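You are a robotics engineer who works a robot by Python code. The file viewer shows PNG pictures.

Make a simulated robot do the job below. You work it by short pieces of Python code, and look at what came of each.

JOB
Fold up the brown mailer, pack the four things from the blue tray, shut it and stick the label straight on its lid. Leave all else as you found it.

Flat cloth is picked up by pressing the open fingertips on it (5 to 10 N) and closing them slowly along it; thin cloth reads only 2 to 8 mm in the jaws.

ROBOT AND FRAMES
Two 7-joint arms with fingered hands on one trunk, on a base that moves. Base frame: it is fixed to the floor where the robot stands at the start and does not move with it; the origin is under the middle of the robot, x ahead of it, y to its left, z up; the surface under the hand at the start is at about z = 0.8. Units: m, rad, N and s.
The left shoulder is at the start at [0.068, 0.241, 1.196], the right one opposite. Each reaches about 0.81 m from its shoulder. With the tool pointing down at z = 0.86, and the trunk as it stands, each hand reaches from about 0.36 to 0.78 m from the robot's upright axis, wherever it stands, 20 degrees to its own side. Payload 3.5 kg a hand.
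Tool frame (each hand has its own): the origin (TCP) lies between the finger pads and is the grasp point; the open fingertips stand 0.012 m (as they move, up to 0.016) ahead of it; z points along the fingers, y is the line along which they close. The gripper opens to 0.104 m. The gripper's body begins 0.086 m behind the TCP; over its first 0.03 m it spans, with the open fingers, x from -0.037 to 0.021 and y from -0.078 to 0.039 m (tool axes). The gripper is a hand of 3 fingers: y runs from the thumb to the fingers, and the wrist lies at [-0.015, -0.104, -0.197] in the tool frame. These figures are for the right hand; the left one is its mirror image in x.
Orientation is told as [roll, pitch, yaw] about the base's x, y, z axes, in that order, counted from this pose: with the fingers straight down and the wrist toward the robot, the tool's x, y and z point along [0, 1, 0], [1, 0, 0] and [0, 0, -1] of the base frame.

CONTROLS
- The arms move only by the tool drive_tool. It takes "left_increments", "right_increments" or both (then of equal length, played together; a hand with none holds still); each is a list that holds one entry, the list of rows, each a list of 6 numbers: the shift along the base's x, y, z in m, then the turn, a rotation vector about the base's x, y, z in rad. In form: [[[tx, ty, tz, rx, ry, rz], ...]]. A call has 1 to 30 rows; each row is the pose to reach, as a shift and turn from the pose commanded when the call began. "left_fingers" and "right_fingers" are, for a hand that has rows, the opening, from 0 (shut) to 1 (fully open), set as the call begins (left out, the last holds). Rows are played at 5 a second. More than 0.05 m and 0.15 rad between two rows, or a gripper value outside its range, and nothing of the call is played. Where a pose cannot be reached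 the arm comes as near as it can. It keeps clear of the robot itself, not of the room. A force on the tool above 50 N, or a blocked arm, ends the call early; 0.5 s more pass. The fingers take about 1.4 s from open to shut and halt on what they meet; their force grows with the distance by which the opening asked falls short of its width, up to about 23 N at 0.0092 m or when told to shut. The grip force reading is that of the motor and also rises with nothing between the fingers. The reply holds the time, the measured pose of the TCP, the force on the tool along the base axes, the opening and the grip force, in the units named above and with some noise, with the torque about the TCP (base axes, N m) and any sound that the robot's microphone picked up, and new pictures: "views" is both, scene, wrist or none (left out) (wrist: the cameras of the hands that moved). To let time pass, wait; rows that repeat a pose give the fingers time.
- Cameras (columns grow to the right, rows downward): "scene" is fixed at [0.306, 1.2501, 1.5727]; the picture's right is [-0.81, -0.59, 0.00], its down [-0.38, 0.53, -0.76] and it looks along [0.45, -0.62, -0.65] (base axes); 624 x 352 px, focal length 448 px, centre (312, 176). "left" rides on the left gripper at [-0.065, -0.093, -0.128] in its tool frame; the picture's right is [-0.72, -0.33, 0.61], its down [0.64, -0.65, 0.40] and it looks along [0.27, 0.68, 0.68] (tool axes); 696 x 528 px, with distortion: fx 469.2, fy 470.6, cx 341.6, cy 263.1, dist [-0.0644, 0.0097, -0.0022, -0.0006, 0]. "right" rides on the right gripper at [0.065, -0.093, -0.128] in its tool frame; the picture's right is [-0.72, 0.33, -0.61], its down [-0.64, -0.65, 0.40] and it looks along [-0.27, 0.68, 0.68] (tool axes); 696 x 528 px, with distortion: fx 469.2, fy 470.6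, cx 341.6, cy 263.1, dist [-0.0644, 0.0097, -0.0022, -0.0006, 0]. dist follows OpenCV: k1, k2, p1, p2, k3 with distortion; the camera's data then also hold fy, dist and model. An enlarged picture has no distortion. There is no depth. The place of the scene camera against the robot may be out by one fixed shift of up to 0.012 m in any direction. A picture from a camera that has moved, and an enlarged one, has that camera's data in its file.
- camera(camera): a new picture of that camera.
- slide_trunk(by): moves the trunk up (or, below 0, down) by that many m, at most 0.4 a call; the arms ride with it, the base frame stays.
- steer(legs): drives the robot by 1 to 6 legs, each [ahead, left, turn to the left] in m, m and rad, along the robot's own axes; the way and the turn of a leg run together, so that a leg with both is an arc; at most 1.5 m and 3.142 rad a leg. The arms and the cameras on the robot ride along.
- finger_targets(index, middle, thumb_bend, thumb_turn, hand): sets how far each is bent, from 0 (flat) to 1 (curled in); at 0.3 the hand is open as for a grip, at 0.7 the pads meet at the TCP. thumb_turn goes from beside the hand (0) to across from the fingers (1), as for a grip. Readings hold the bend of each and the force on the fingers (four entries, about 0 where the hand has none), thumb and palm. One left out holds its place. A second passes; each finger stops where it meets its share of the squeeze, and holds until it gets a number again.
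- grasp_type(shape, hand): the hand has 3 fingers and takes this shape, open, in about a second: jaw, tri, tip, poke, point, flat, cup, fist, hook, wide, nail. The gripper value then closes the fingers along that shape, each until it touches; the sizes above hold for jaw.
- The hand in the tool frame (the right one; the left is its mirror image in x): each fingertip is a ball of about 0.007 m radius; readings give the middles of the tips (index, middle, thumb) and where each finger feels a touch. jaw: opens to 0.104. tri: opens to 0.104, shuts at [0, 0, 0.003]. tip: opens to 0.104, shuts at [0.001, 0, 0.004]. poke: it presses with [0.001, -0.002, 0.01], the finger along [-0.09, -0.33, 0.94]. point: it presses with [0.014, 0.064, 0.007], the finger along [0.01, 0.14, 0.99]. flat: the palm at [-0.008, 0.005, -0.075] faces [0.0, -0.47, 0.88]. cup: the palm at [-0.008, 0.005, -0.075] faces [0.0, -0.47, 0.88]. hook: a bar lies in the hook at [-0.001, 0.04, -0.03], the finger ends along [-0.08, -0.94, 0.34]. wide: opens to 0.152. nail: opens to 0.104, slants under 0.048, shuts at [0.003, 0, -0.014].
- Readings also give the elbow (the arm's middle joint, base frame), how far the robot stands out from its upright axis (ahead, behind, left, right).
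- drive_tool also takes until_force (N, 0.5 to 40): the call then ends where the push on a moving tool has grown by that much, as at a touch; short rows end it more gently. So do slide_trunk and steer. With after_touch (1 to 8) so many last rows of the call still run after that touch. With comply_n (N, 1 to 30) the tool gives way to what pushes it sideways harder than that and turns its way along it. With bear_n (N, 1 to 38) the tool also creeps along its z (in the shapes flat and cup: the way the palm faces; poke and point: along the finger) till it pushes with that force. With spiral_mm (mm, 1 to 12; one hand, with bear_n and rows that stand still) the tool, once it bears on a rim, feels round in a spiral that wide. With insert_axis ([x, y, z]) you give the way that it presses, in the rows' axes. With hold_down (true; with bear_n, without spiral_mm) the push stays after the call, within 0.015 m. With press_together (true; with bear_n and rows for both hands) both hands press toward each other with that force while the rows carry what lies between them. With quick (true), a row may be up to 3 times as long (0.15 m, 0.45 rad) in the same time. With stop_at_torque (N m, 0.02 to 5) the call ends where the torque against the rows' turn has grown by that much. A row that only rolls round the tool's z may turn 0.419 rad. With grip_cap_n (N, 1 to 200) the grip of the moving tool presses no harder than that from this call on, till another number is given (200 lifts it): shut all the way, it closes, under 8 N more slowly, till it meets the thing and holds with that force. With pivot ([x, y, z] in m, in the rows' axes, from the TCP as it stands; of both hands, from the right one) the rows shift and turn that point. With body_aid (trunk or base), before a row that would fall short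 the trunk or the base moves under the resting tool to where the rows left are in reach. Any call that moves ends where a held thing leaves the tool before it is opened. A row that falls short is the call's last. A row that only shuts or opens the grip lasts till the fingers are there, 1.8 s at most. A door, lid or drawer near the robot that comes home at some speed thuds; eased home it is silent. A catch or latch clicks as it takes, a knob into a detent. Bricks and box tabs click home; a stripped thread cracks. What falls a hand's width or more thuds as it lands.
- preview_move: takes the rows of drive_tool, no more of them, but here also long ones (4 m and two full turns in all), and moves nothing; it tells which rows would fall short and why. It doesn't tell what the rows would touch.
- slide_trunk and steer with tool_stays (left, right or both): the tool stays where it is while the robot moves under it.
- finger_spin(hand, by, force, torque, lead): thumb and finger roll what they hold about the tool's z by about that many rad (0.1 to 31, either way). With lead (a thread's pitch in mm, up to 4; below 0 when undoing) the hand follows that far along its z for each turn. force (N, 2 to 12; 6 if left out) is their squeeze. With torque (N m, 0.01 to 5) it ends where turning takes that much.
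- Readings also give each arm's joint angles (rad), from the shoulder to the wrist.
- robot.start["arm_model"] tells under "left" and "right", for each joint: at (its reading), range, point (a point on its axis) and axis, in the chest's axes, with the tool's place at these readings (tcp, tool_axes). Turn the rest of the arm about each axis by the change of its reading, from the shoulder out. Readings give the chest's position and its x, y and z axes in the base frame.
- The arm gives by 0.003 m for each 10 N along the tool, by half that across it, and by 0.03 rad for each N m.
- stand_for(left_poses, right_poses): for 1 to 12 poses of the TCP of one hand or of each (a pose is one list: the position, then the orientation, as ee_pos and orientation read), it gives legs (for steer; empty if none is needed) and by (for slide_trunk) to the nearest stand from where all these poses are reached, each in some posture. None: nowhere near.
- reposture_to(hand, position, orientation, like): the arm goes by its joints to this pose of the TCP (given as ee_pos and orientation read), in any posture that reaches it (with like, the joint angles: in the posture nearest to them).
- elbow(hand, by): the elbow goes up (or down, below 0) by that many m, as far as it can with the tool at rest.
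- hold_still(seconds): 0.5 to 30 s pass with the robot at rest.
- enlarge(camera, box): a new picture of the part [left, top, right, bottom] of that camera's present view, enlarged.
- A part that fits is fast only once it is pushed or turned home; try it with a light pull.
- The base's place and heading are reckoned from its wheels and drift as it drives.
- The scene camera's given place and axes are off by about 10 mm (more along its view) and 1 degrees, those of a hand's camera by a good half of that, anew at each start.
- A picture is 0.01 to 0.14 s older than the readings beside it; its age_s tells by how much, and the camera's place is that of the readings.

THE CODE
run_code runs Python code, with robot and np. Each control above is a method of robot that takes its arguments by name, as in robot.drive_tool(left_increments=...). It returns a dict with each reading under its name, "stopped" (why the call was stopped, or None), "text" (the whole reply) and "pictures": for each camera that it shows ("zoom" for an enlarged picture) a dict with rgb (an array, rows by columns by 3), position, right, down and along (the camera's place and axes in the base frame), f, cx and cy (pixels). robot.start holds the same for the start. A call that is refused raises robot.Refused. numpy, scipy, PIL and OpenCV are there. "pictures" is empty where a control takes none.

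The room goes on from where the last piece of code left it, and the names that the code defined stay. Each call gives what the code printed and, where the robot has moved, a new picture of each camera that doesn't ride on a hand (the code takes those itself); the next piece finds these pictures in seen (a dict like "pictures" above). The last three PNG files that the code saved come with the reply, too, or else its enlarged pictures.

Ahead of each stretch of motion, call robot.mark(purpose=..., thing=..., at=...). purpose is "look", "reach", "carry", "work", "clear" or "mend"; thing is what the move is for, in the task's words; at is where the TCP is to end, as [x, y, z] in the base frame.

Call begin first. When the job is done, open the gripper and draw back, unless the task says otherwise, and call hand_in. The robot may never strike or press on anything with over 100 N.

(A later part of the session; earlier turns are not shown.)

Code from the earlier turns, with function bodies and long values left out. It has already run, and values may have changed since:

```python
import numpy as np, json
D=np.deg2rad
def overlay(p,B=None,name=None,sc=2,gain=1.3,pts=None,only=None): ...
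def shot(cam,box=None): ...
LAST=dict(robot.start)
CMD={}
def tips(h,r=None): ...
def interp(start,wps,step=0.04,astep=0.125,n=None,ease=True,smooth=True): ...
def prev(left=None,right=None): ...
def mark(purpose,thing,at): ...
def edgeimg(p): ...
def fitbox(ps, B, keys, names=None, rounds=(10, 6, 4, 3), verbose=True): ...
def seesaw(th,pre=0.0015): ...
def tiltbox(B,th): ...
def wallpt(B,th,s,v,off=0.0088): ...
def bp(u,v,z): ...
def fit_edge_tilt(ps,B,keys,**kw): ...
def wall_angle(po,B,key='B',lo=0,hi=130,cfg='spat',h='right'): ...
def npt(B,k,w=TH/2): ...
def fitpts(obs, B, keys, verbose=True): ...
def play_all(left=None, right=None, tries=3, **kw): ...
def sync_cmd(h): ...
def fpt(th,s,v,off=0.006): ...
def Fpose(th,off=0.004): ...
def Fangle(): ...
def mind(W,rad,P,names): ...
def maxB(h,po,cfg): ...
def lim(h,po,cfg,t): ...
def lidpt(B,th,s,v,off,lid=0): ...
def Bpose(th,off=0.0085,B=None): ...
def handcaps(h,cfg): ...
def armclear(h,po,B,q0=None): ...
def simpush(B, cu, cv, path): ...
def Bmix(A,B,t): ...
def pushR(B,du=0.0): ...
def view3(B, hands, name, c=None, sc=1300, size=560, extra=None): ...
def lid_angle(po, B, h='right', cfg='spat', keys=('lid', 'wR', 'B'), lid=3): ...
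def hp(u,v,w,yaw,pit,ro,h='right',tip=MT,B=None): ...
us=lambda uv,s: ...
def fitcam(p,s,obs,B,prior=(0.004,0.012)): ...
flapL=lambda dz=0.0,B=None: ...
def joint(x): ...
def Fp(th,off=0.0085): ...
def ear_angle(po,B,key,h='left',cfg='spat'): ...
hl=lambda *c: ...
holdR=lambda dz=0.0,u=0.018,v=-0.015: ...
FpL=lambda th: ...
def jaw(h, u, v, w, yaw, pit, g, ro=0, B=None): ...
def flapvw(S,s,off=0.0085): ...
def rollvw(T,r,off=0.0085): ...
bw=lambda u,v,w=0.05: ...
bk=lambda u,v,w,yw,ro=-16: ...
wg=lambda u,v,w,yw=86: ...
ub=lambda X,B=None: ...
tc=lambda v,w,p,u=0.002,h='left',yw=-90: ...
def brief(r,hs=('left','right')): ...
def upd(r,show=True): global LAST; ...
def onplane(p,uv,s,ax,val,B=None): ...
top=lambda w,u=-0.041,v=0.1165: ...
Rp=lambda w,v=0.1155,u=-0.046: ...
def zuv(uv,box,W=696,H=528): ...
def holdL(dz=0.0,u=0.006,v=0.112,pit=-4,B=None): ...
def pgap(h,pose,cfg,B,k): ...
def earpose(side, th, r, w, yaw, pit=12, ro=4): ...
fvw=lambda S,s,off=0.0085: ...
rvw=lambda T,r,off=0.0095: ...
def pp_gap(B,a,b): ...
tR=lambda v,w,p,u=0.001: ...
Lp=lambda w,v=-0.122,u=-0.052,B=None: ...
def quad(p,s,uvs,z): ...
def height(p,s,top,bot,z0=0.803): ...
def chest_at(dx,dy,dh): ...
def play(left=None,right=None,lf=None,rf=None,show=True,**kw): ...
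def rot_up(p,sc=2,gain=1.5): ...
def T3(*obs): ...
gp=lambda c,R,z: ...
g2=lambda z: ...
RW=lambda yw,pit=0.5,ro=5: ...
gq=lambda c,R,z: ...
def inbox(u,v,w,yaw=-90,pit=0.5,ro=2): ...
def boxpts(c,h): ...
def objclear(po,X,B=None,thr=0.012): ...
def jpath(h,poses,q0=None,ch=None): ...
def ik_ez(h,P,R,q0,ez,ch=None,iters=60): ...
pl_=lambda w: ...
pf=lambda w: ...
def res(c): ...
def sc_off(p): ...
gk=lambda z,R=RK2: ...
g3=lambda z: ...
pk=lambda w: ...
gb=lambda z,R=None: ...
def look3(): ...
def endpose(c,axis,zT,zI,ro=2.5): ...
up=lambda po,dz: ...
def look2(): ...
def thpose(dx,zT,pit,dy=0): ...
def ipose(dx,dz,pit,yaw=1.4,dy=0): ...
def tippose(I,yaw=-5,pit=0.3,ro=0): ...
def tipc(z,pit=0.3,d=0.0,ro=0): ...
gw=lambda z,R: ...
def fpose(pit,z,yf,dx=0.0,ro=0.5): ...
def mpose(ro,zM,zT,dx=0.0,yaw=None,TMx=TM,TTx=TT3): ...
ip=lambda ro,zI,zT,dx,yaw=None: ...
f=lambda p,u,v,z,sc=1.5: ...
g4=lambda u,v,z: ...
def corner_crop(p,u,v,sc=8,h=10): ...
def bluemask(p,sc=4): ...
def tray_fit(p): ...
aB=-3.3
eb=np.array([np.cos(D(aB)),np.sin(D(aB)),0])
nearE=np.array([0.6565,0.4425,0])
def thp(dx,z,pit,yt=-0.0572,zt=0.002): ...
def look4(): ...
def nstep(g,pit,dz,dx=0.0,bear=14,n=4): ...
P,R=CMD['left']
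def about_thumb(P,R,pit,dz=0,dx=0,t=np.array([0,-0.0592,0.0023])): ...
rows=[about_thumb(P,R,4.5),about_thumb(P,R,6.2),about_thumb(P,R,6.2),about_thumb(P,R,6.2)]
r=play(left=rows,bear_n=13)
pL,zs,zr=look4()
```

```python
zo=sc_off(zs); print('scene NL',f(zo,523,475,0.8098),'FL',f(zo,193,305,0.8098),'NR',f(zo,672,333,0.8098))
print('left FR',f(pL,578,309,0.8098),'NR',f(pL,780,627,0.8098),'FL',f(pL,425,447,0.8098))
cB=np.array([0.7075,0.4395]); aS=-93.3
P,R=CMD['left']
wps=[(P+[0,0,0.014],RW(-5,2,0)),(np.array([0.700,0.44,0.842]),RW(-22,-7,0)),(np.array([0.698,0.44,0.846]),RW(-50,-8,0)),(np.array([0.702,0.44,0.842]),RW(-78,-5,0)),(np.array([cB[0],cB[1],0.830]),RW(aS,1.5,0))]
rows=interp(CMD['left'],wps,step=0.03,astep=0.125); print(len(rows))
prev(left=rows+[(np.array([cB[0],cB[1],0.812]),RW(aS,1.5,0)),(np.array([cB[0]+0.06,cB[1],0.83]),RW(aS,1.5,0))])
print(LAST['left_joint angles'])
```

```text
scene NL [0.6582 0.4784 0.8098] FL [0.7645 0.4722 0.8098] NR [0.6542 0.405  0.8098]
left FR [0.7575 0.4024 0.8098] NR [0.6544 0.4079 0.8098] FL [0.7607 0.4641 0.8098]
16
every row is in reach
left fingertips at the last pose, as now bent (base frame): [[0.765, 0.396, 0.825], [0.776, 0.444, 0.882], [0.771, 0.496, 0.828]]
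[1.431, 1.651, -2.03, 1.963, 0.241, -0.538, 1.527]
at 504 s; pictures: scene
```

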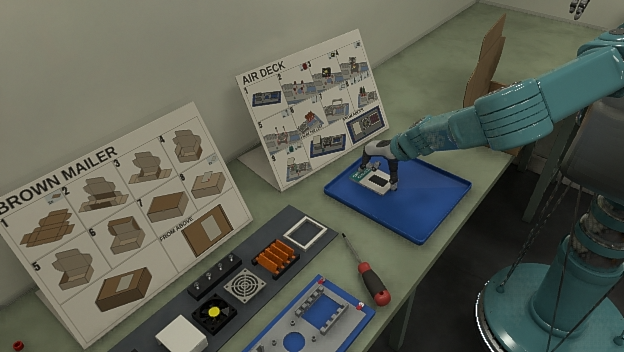

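```python
cB=np.array([0.7082,0.4400]); aS=-93.2
wps[0]=(P+[0,0,0.016],RW(-5,3,0)); wps[-1]=(np.array([cB[0],cB[1],0.831]),RW(aS,1.5,0))
rows=interp(CMD['left'],wps,step=0.03,astep=0.125)
mark('reach','booklet',[cB[0],cB[1],0.815])
r=play_all(left=rows[:-3],lf=0.95,show=False)
r=play(left=rows[-3:]+[(np.array([cB[0],cB[1],0.826]),RW(aS,1.5,0))],lf=0.80); print(np.round(tips('left'),4),r['left_fingertips'],r['left_joint angles'],r['left_elbow'])
pL,zs,zr=look4()
```

```text
t 507.8 stopped: None []
  left [0.7073, 0.4401, 0.8258] [  0.1  -0.7 -93.3] F [0.5, 0.3, 0.2] T [0.0, 0.01, -0.01] w 0.0836 g 0.1 ff [0.1, 0.0, 0.0, 0.0, 0.0, 0.1]
  right [0.4635, -0.2067, 1.0996] [  0.3 -32.1  87.6] F [0.6, 0.7, 0.6] T [0.01, 0.01, 0.02] w 0.0437 g 0.0 ff [0.0, 0.0, 0.0, 0.0, 0.0, 0.0]
[[0.7042 0.3922 0.8228]
 [0.716  0.444  0.8731]
 [0.7101 0.4889 0.8227]] [[-0.0003, 0.048, 0.0036], [0.0086, -0.0038, -0.0473], [0.0, -0.0489, 0.0025]] [1.262, 1.382, -1.665, 1.192, 2.445, -1.119, -1.857] [0.4821, 0.5516, 1.1578]
at 508 s; pictures: scene, l.png, z.png, r.png
```

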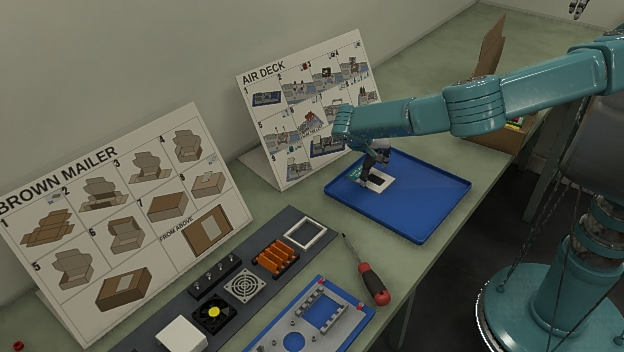

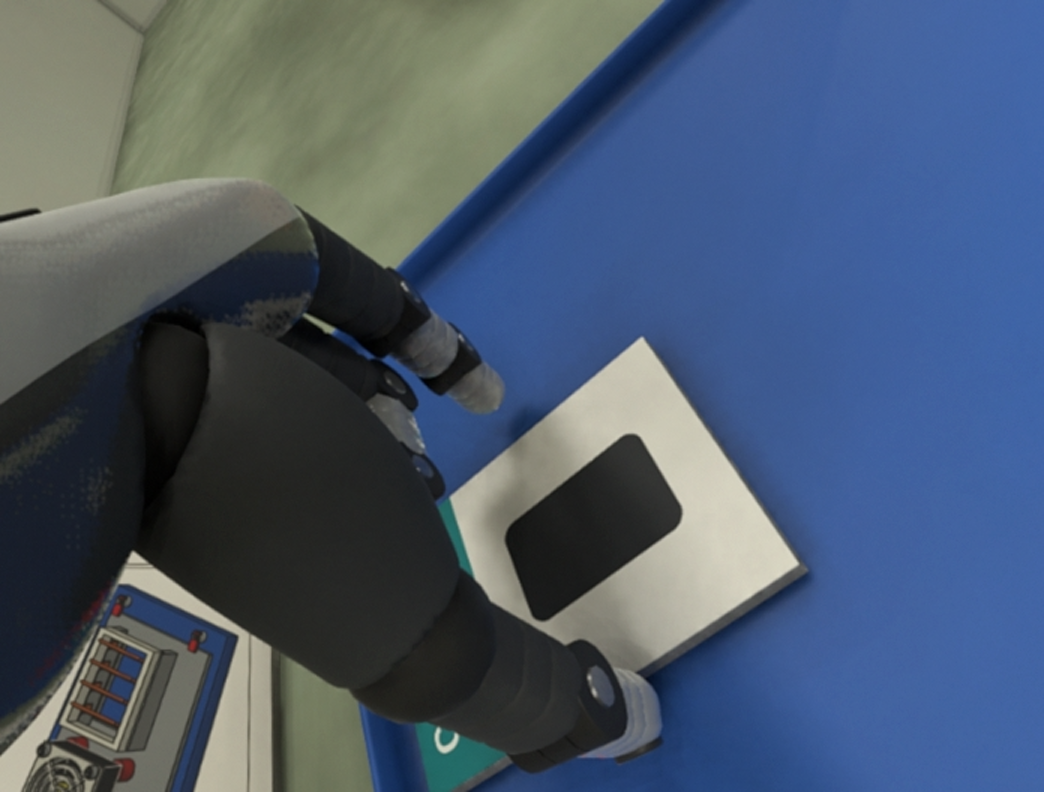

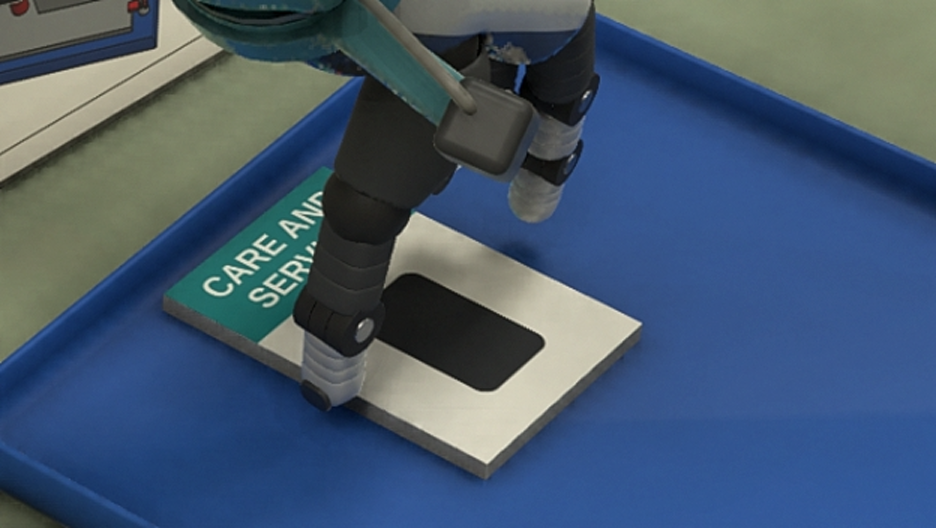

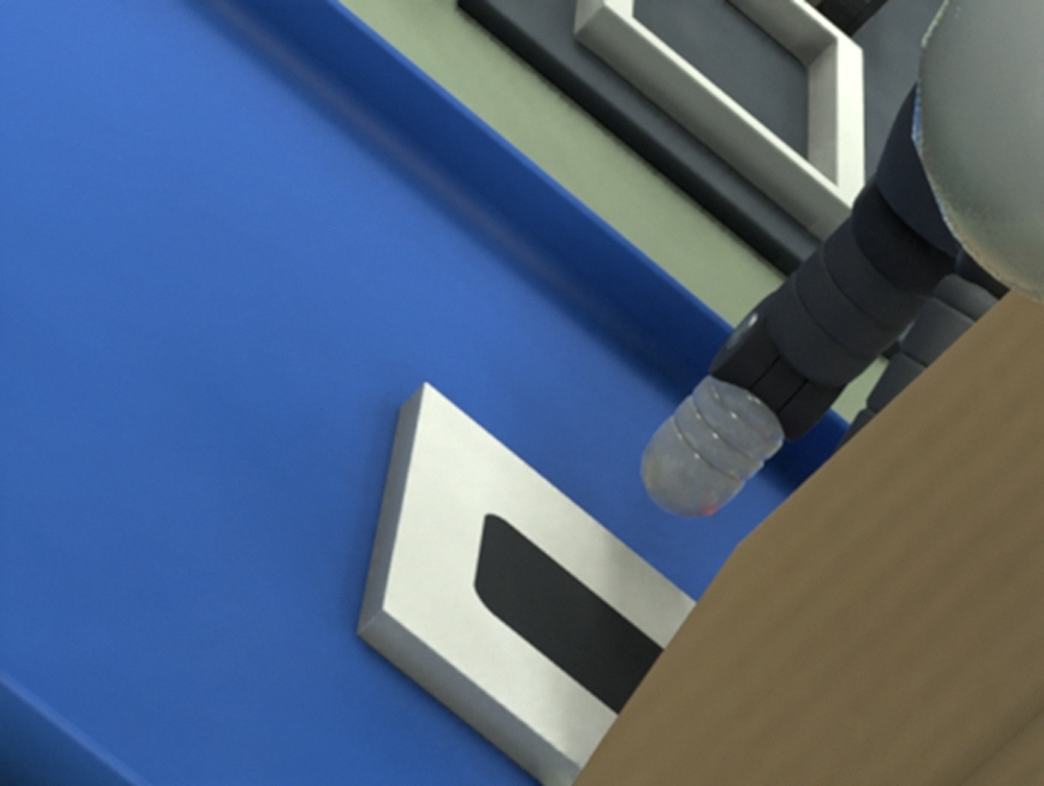

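```python
zo=sc_off(zs); NLs,NRs,FLs=f(zo,487,463,0.8098),f(zo,642,323,0.8098),f(zo,164,295,0.8098); print('scene',NLs,NRs,FLs,(NRs+FLs)/2)
NR,NL,E1,E2=f(pL,642,337,0.8098),f(pL,800,565,0.8098),f(pL,448,497,0.8098),f(pL,455,790,0.8098); print('left',NR,NL,E1,E2)
ang=np.degrees(np.arctan2(*(E1-NR+E2-NL)[[1,0]])); print(ang)
eb=np.array([np.cos(D(ang)),np.sin(D(ang)),0]); cl=(NR+NL)/2+eb*0.0525; print(cl)
```

```text
scene [0.668  0.4799 0.8098] [0.6627 0.4061 0.8098] [0.7732 0.4734 0.8098] [0.7179 0.4397 0.8098]
left [0.6651 0.4071 0.8098] [0.6708 0.4804 0.8098] [0.7382 0.4009 0.8098] [0.7669 0.4731 0.8098]
-4.56180798745701
[0.7203 0.4396 0.8098]
at 508 s; pictures: none, as the robot has not moved
```

```python
cB=np.array([0.7195,0.4397]); aS=-94.1; RS=RW(aS,1.6,0)
gs=lambda z,R=None:(np.array([cB[0],cB[1],z]),RS if R is None else R)
r=play(left=[(np.array([0.714,0.440,0.824]),RS),gs(0.820),gs(0.8165),gs(0.8152)],show=False); print(np.round(tips('left'),4))
r=play(left=[gs(0.8150)]*4,lf=0.68,grip_cap_n=3); print(np.round(tips('left'),4),r['left_fingertips'])
r=play(left=[gs(0.8135)]*4,bear_n=18); print(np.round(tips('left'),4),r['left_fingertips']); sync_cmd('left')
def look5():
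    pL=shot('left'); overlay(pL,None,'l.png',1.5,gain=1.1); zs=shot('scene',[340,145,405,200]); overlay(zs,None,'z.png',1.5)
    zr=shot('right',[280,290,340,345]); overlay(zr,None,'r.png',1.2,gain=1.4); return pL,zs,zr
pL,zs,zr=look5()
```

```text
[[0.7153 0.3928 0.8131]
 [0.7276 0.4445 0.8634]
 [0.722  0.4895 0.813 ]]
t 510.6 stopped: None [('left_mean force', [0.17, 0.3, 0.27]), ('right_mean force', [0.12, -0.22, 0.21])]
  extra: ['left_touch: [[-0.0005, 0.0373, 0.0062], -, [0.0005, -0.0373, 0.0049]]']
  left [0.7188, 0.4409, 0.8163] [  0.1  -0.7 -93.8] F [-0.2, 0.7, 0.4] T [0.0, -0.01, 0.02] w 0.0707 g 0.6 ff [0.9, 0.0, 0.0, 0.0, 1.0, 0.1]
  right [0.4634, -0.2067, 1.0995] [  0.3 -32.1  87.6] F [0.2, -0.9, -0.1] T [0.0, 0.03, -0.01] w 0.0437 g 0.0 ff [0.1, 0.0, 0.1, 0.1, 0.1, 0.0]
[[0.7165 0.4004 0.8131]
 [0.7282 0.4454 0.8675]
 [0.722  0.4842 0.8126]] [[0.0004, 0.0405, 0.0037], [0.0092, -0.0044, -0.0512], [0.0003, -0.0435, 0.0031]]
t 511.8 stopped: None [('left_mean force', [-1.72, -0.69, 19.15]), ('right_mean force', [-0.02, -0.09, 0.08])]
  extra: ['left_touch: [[-0.0028, 0.0453, 0.0091], -, [-0.0042, -0.0506, 0.0111]]']
  left [0.72, 0.4388, 0.8144] [  0.3   0.  -93.6] F [-1.6, -1.4, 18.6] T [0.56, 0.02, 0.04] w 0.0711 g 0.7 ff [3.6, 0.1, 0.0, 0.1, 15.5, 0.0]
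  right [0.4614, -0.2072, 1.0996] [  0.2 -32.1  87.6] F [-0.4, -0.2, 0.6] T [-0.01, 0.03, 0.01] w 0.0437 g 0.0 ff [0.0, 0.0, 0.1, 0.1, 0.0, 0.0]
[[0.7178 0.3969 0.8106]
 [0.7291 0.4417 0.8649]
 [0.7224 0.4837 0.8118]] [[0.0004, 0.042, 0.0038], [0.0091, -0.0035, -0.0505], [-0.0005, -0.045, 0.0026]]
at 512 s; pictures: scene, l.png, z.png, r.png
```

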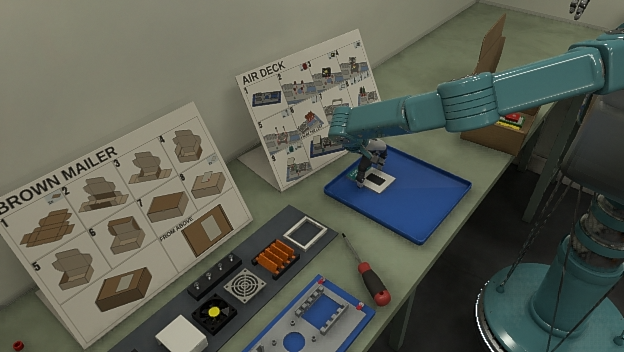

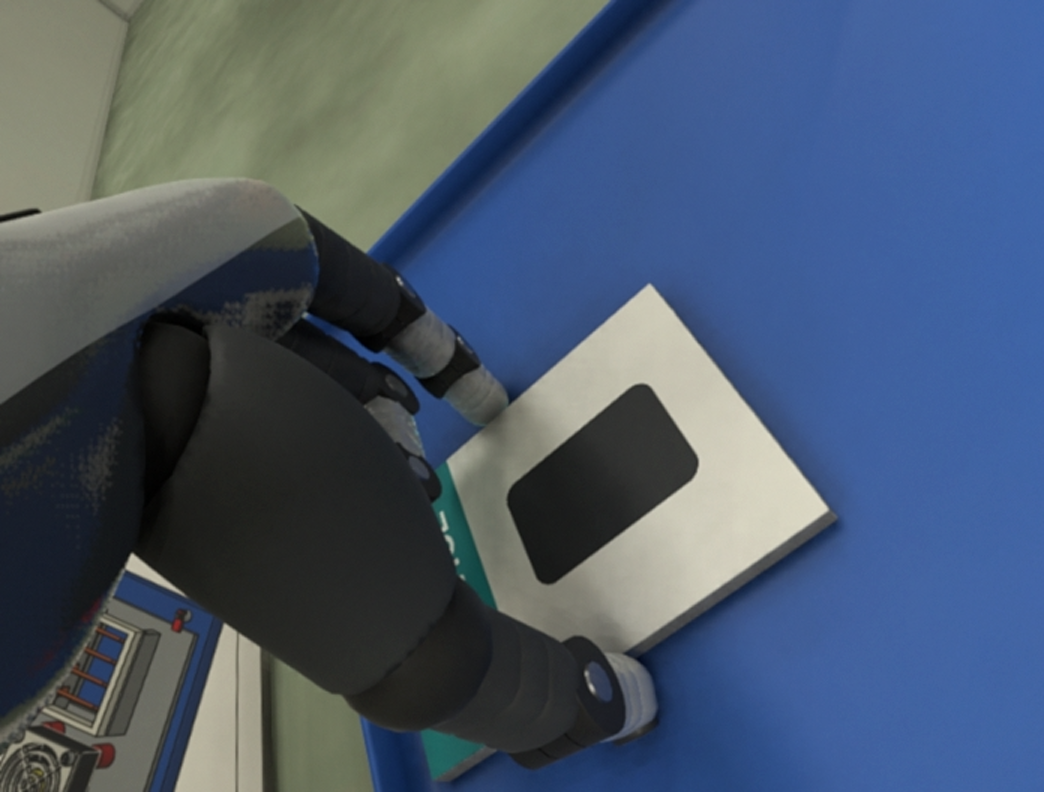

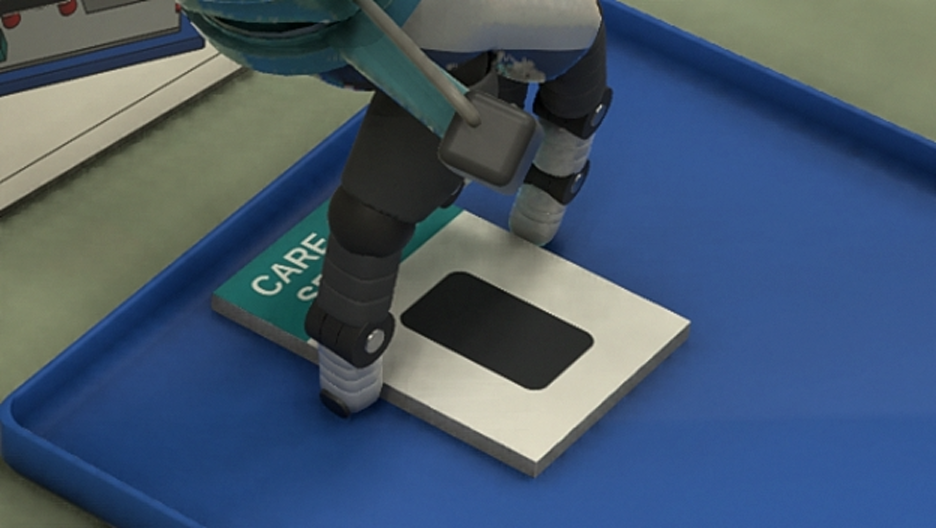

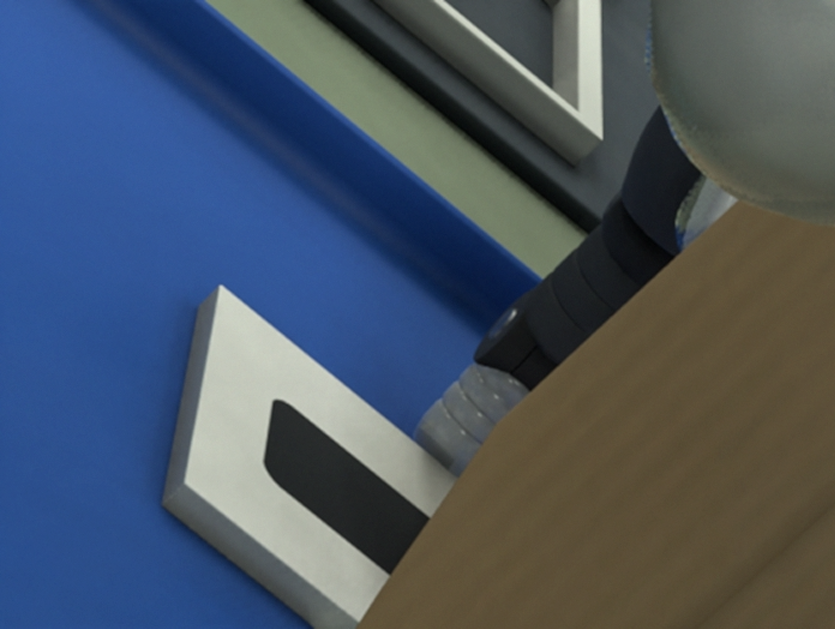

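```python
mark('work','booklet',[cB[0],cB[1],0.815])
RS=RW(aS,-0.2,0)
r=play(left=[gs(0.8115,RS)]*2,bear_n=8,show=False); print(r['left_finger forces'],np.round(tips('left'),4)); sync_cmd('left'); P,R=CMD['left']
r=play(left=[(P,RS)]*7,lf=0.40,grip_cap_n=200); print(np.round(tips('left'),4),r['left_fingertips'],r['left_bend'])
pL,zs,zr=look5()
```

```text
[4.1, 0.1, 0.0, 0.0, 1.0, 0.1] [[0.7172 0.3961 0.8119]
 [0.7299 0.4424 0.8635]
 [0.723  0.4831 0.811 ]]
t 514.4 stopped: None [('left_mean force', [-0.14, -0.83, 13.27]), ('right_mean force', [0.18, 0.03, -0.08])]
  extra: ['left_touch: [[0.0038, 0.0353, 0.009], -, [0.001, -0.0352, 0.0101]]']
  left [0.7213, 0.4396, 0.8185] [ -0.1   0.3 -94.2] F [0.3, -0.9, 13.8] T [0.4, -0.02, 0.04] w 0.0706 g 21.8 ff [14.6, 0.1, 0.0, 0.0, 23.5, 0.1]
  right [0.4618, -0.2051, 1.101] [  0.2 -32.1  87.6] F [-0.6, -0.9, 0.2] T [0.01, 0.01, -0.02] w 0.0437 g 0.0 ff [0.1, 0.1, 0.1, 0.0, 0.0, 0.1]
[[0.7176 0.4055 0.8165]
 [0.7305 0.4418 0.875 ]
 [0.7229 0.474  0.816 ]] [[-0.0012, 0.0343, 0.0018], [0.009, -0.0032, -0.0565], [-0.0009, -0.0344, 0.0027]] [0.5, 0.99, 0.5, 1.0]
at 514 s; pictures: scene, l.png, z.png, r.png
```

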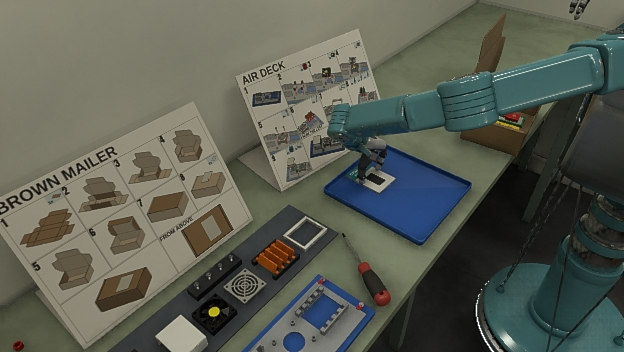

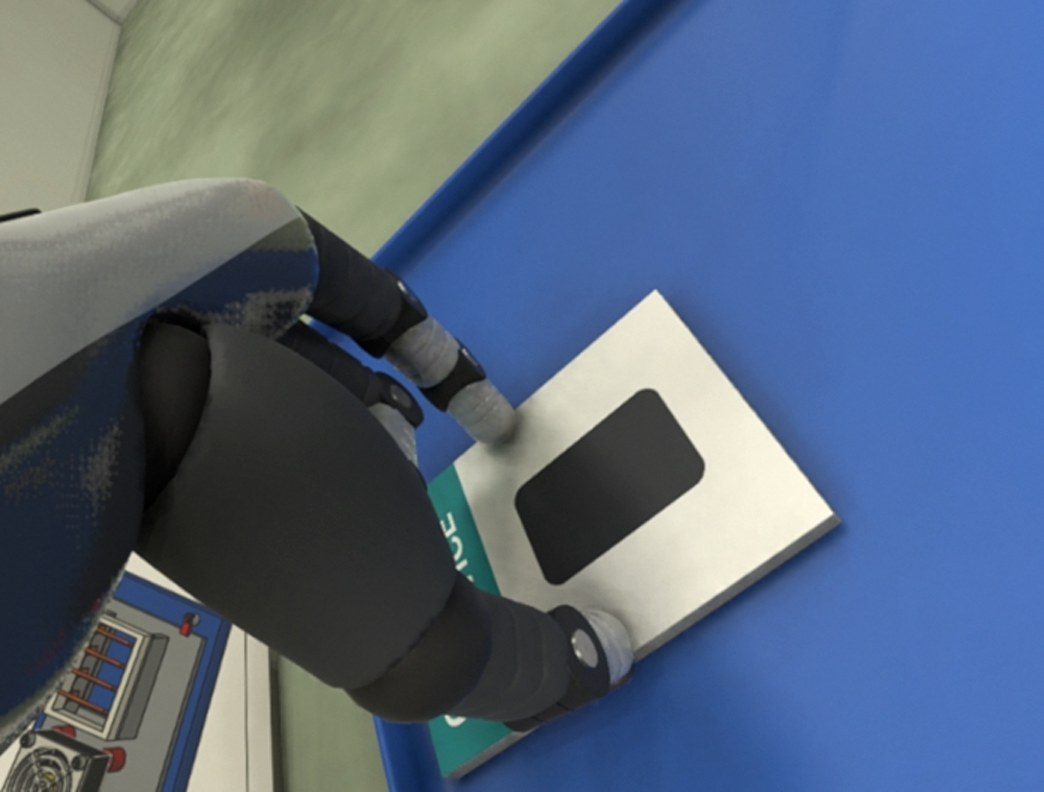

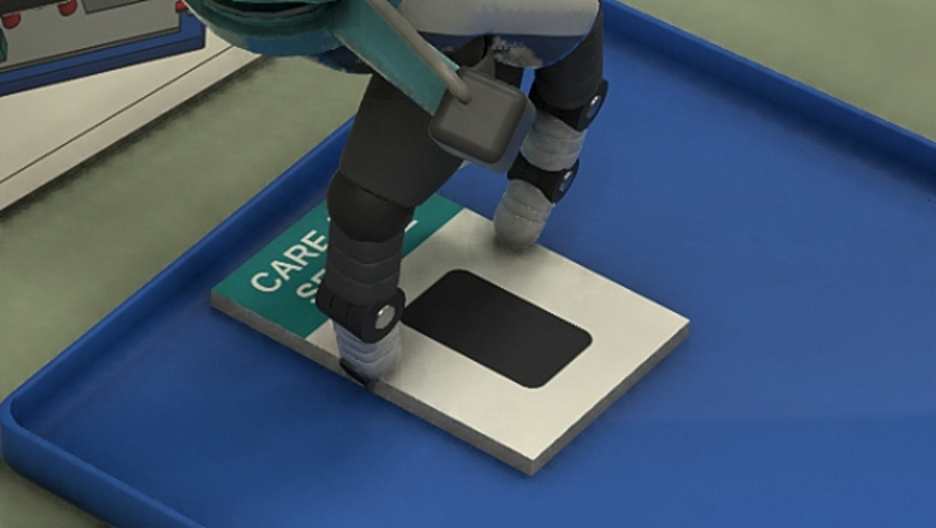

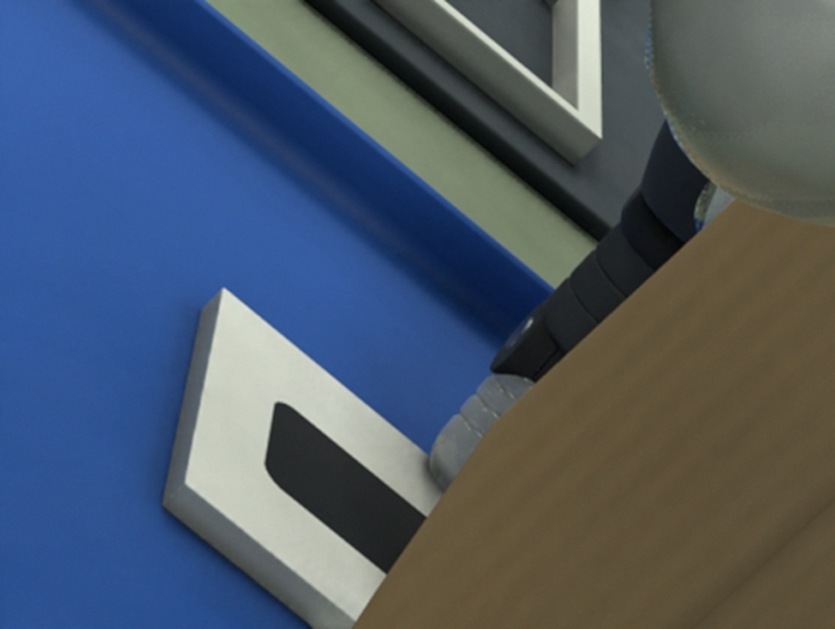

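```python
sync_cmd('left'); P,R=CMD['left']; RS=RW(aS,-0.6,0)
r=play(left=[(P,RS)]*2,grip_cap_n=4); print(np.round(tips('left'),4),r['left_fingertips'],r['left_bend'])
r=play(left=[(P+[0,0,-0.002],RS)]*5,bear_n=30); print(np.round(tips('left'),4),r['left_fingertips'],r['left_bend']); sync_cmd('left')
pL=shot('left'); zl=shot('left',[340,380,480,510]); overlay(zl,None,'l.png',1.3,gain=1.3); zs=shot('scene',[355,162,385,192]); overlay(zs,None,'z.png',2)
zl2=shot('left',[270,230,370,320]); overlay(zl2,None,'r.png',1.2,gain=1.3)
```

```text
t 515.3 stopped: None []
  extra: ['left_touch: [[0.0023, 0.035, 0.0081], -, [0.0002, -0.0348, 0.0087]]']
  left [0.7211, 0.4395, 0.8185] [  0.1   0.8 -94.1] F [-2.3, -0.9, 12.3] T [0.01, 0.02, -0.04] w 0.0706 g 5.2 ff [7.9, 0.1, 0.0, 0.0, 8.1, 0.0]
  right [0.4617, -0.2049, 1.1011] [  0.2 -32.1  87.6] F [0.1, 0.3, -0.3] T [-0.02, -0.03, -0.01] w 0.0437 g 0.1 ff [0.1, 0.0, 0.0, 0.1, 0.0, 0.0]
[[0.7181 0.4044 0.8164]
 [0.7307 0.4408 0.8772]
 [0.7227 0.4739 0.8163]] [[-0.0005, 0.0353, 0.0016], [0.0096, -0.0028, -0.0586], [-0.0009, -0.0344, 0.0027]] [0.5, 1.0, 0.49, 1.0]
t 516.4 stopped: None [('left_mean force', [-2.33, 0.38, 29.12]), ('right_mean force', [-0.03, -0.07, -0.15])]
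  extra: ['left_touch: [[0.0012, 0.0333, 0.0066], -, [-0.0007, -0.0365, 0.0074]]']
  left [0.7217, 0.4381, 0.8164] [  0.5   0.9 -93.9] F [-2.0, 1.1, 29.6] T [0.12, -0.01, -0.03] w 0.0698 g 4.0 ff [15.8, 0.0, 0.0, 0.1, 16.8, 0.1]
  right [0.4601, -0.2074, 1.1] [  0.1 -32.3  87.6] F [-0.1, 0.1, -0.2] T [-0.03, -0.01, 0.0] w 0.0437 g 0.0 ff [0.1, 0.0, 0.0, 0.1, 0.0, 0.0]
[[0.7187 0.404  0.8152]
 [0.7308 0.4395 0.8727]
 [0.7225 0.474  0.8151]] [[-0.0007, 0.0342, 0.0007], [0.0094, -0.0029, -0.0562], [-0.0017, -0.0358, 0.0018]] [0.5, 0.99, 0.5, 1.0]
at 516 s; pictures: scene, l.png, z.png, r.png
```

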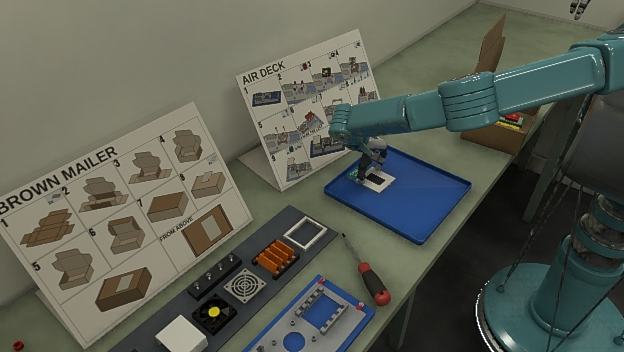

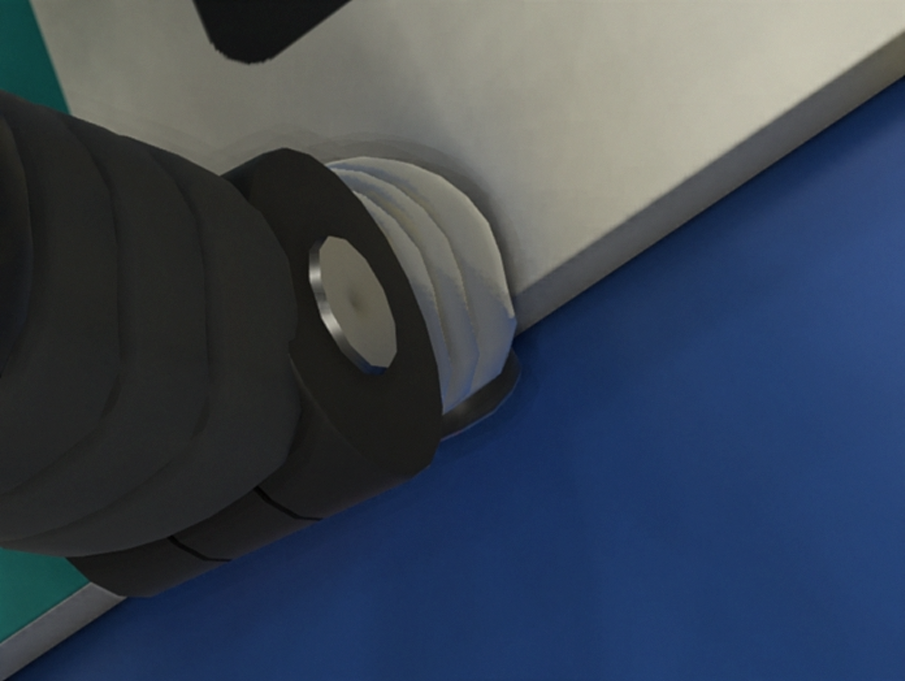

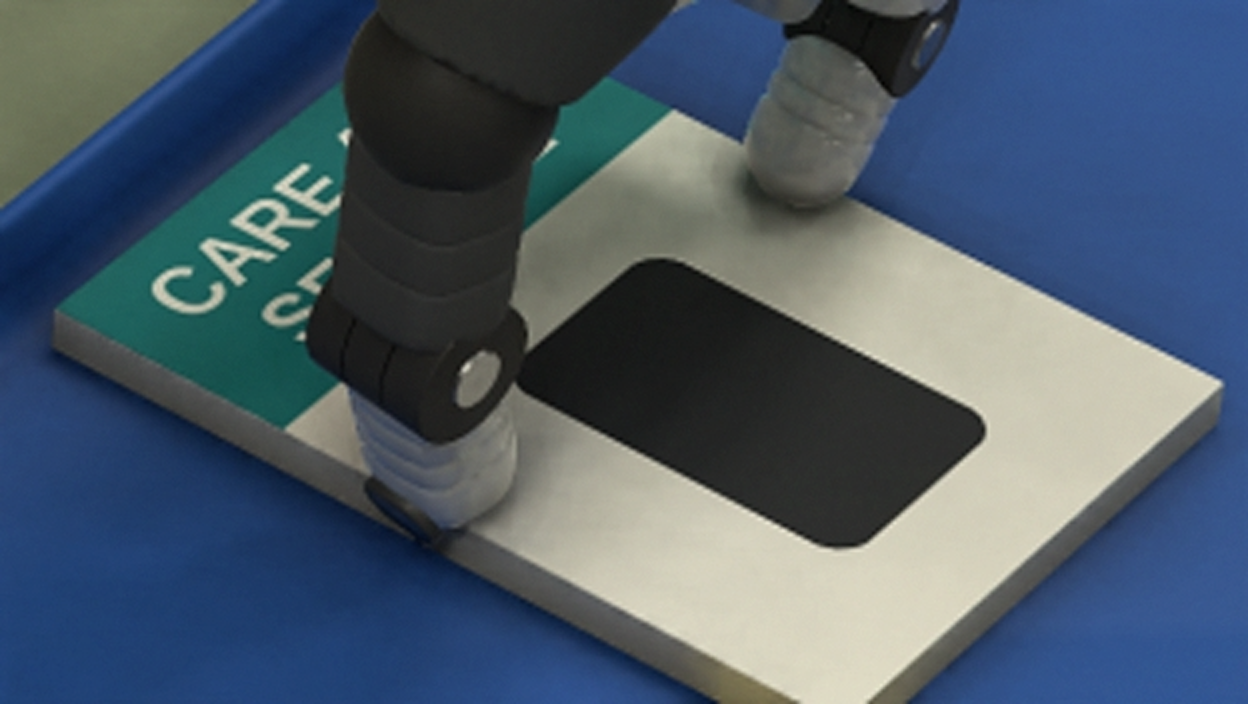

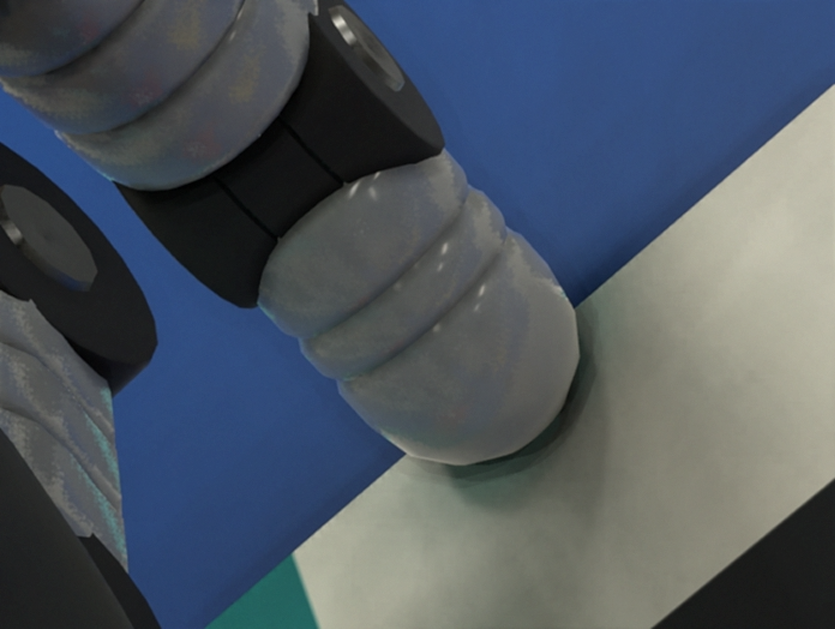

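```python
P,R=CMD['left']
r=play(left=[(P,RS)]*5,lf=0.42,grip_cap_n=200); print(np.round(tips('left'),4),r['left_fingertips'],r['left_bend'])
pL=shot('left'); overlay(pL,None,'l.png',1.5,gain=1.1); zs=shot('scene',[355,162,385,192]); overlay(zs,None,'z.png',2)
zr=shot('right',[280,290,340,345]); overlay(zr,None,'r.png',1.2,gain=1.4)
```

```text
t 517.5 stopped: None [('left_mean force', [-2.3, -0.38, 28.4]), ('right_mean force', [0.07, -0.08, -0.03])]
  extra: ['left_touch: [[0.0027, 0.0348, 0.0081], -, [0.003, -0.0366, 0.01]]']
  left [0.7222, 0.4381, 0.8166] [ -0.3   1.1 -93.9] F [-2.0, 0.3, 29.0] T [0.13, 0.0, -0.04] w 0.0702 g 23.2 ff [25.6, 0.0, 0.1, 0.0, 28.1, 0.0]
  right [0.4602, -0.2074, 1.1003] [  0.1 -32.1  87.7] F [0.6, -0.6, 0.5] T [0.0, -0.02, 0.02] w 0.0437 g 0.0 ff [0.0, 0.0, 0.0, 0.0, 0.0, 0.0]
[[0.7192 0.404  0.8152]
 [0.7315 0.4383 0.8743]
 [0.7244 0.4738 0.8141]] [[-0.0007, 0.0342, 0.0007], [0.0089, -0.002, -0.0577], [-0.0002, -0.0357, 0.0032]] [0.51, 1.0, 0.5, 1.0]
at 518 s; pictures: scene, l.png, z.png, r.png
```

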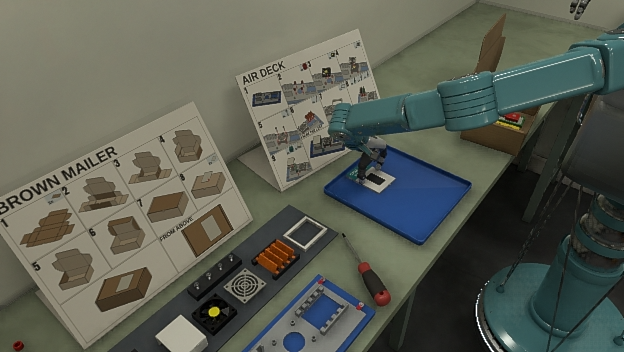

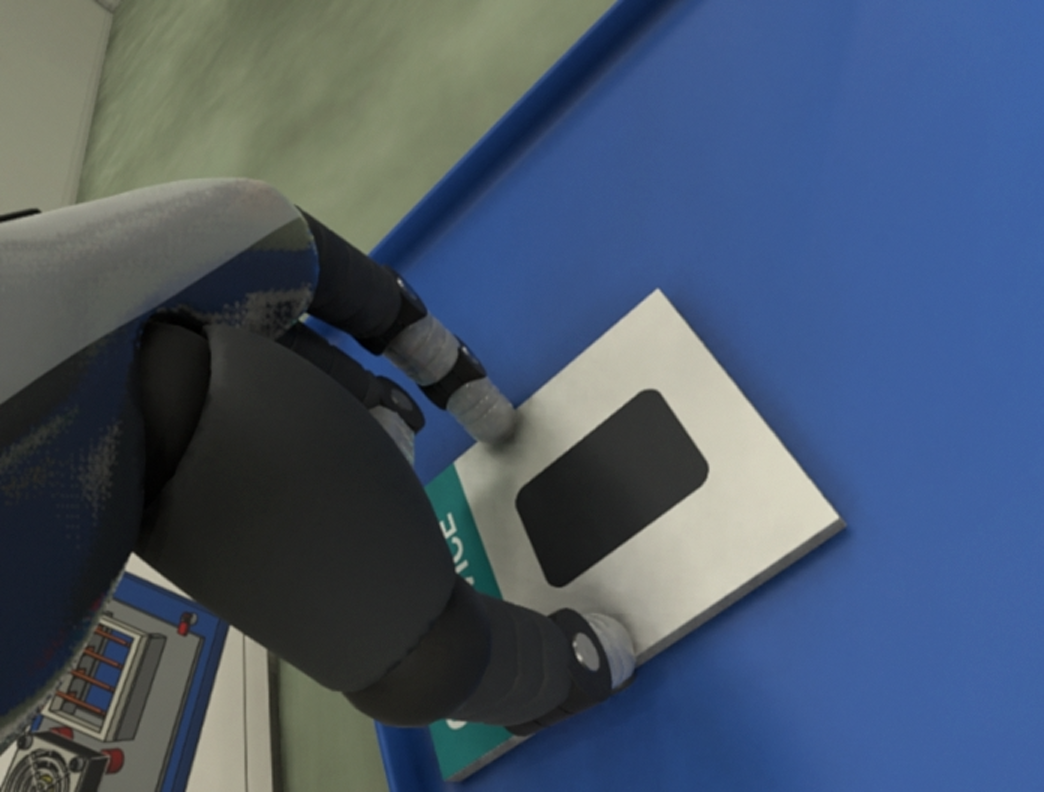

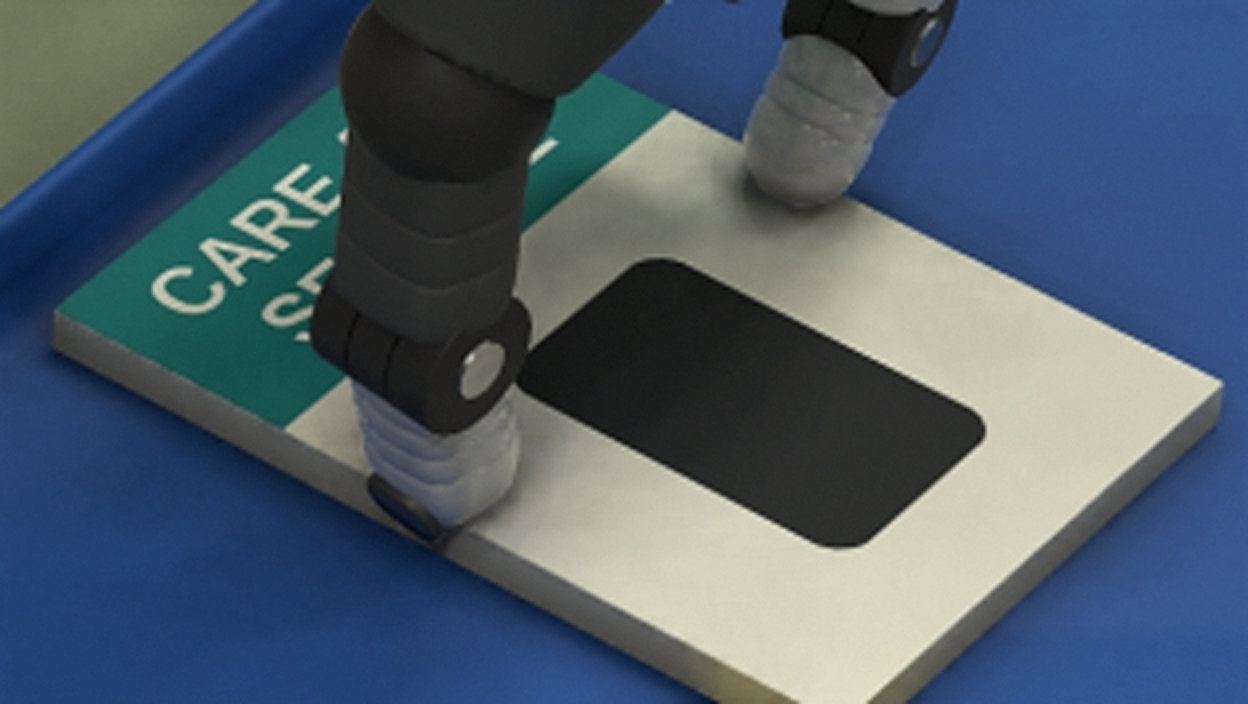

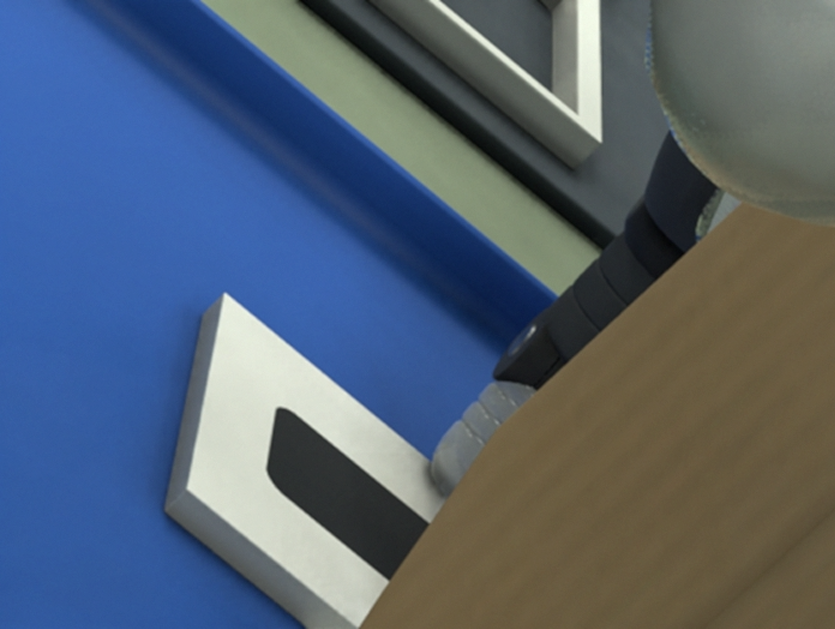

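```python
P,R=CMD['left']; print(P)
mark('carry','booklet',[P[0],P[1],0.823])
r=play(left=[(np.array([P[0],P[1],z]),RS) for z in (0.811,0.814,0.8165,0.8185,0.820,0.8215,0.823,0.823)]); print(np.round(tips('left'),4),r['left_fingertips'],r['left_bend'])
pL=shot('left'); overlay(pL,None,'l.png',1.5,gain=1.1); zs=shot('scene',[350,155,390,195]); overlay(zs,None,'z.png',2)
zr=shot('right',[280,290,340,345]); overlay(zr,None,'r.png',1.2,gain=1.4)
```

```text
[0.7201 0.4398 0.8041]
t 520.0 stopped: None []
  extra: ['left_touch: [[0.0034, 0.0363, 0.0089], -, [0.0045, -0.0363, 0.0111]]']
  left [0.7196, 0.4393, 0.8235] [ -0.6   1.3 -93.9] F [0.1, 1.2, 2.2] T [0.04, -0.03, 0.02] w 0.07 g 23.1 ff [14.3, 0.0, 0.0, 0.1, 15.9, 0.1]
  right [0.4628, -0.207, 1.1012] [  0.3 -32.   87.5] F [0.5, 0.8, 0.8] T [0.01, 0.0, 0.03] w 0.0437 g 0.0 ff [0.0, 0.1, 0.0, 0.0, 0.0, 0.1]
[[0.716  0.407  0.8211]
 [0.7292 0.4393 0.8811]
 [0.7217 0.4727 0.8216]] [[-0.0014, 0.0325, 0.0017], [0.0089, -0.002, -0.0577], [-0.0001, -0.0334, 0.0027]] [0.51, 1.0, 0.53, 1.0]
at 520 s; pictures: scene, l.png, z.png, r.png
```

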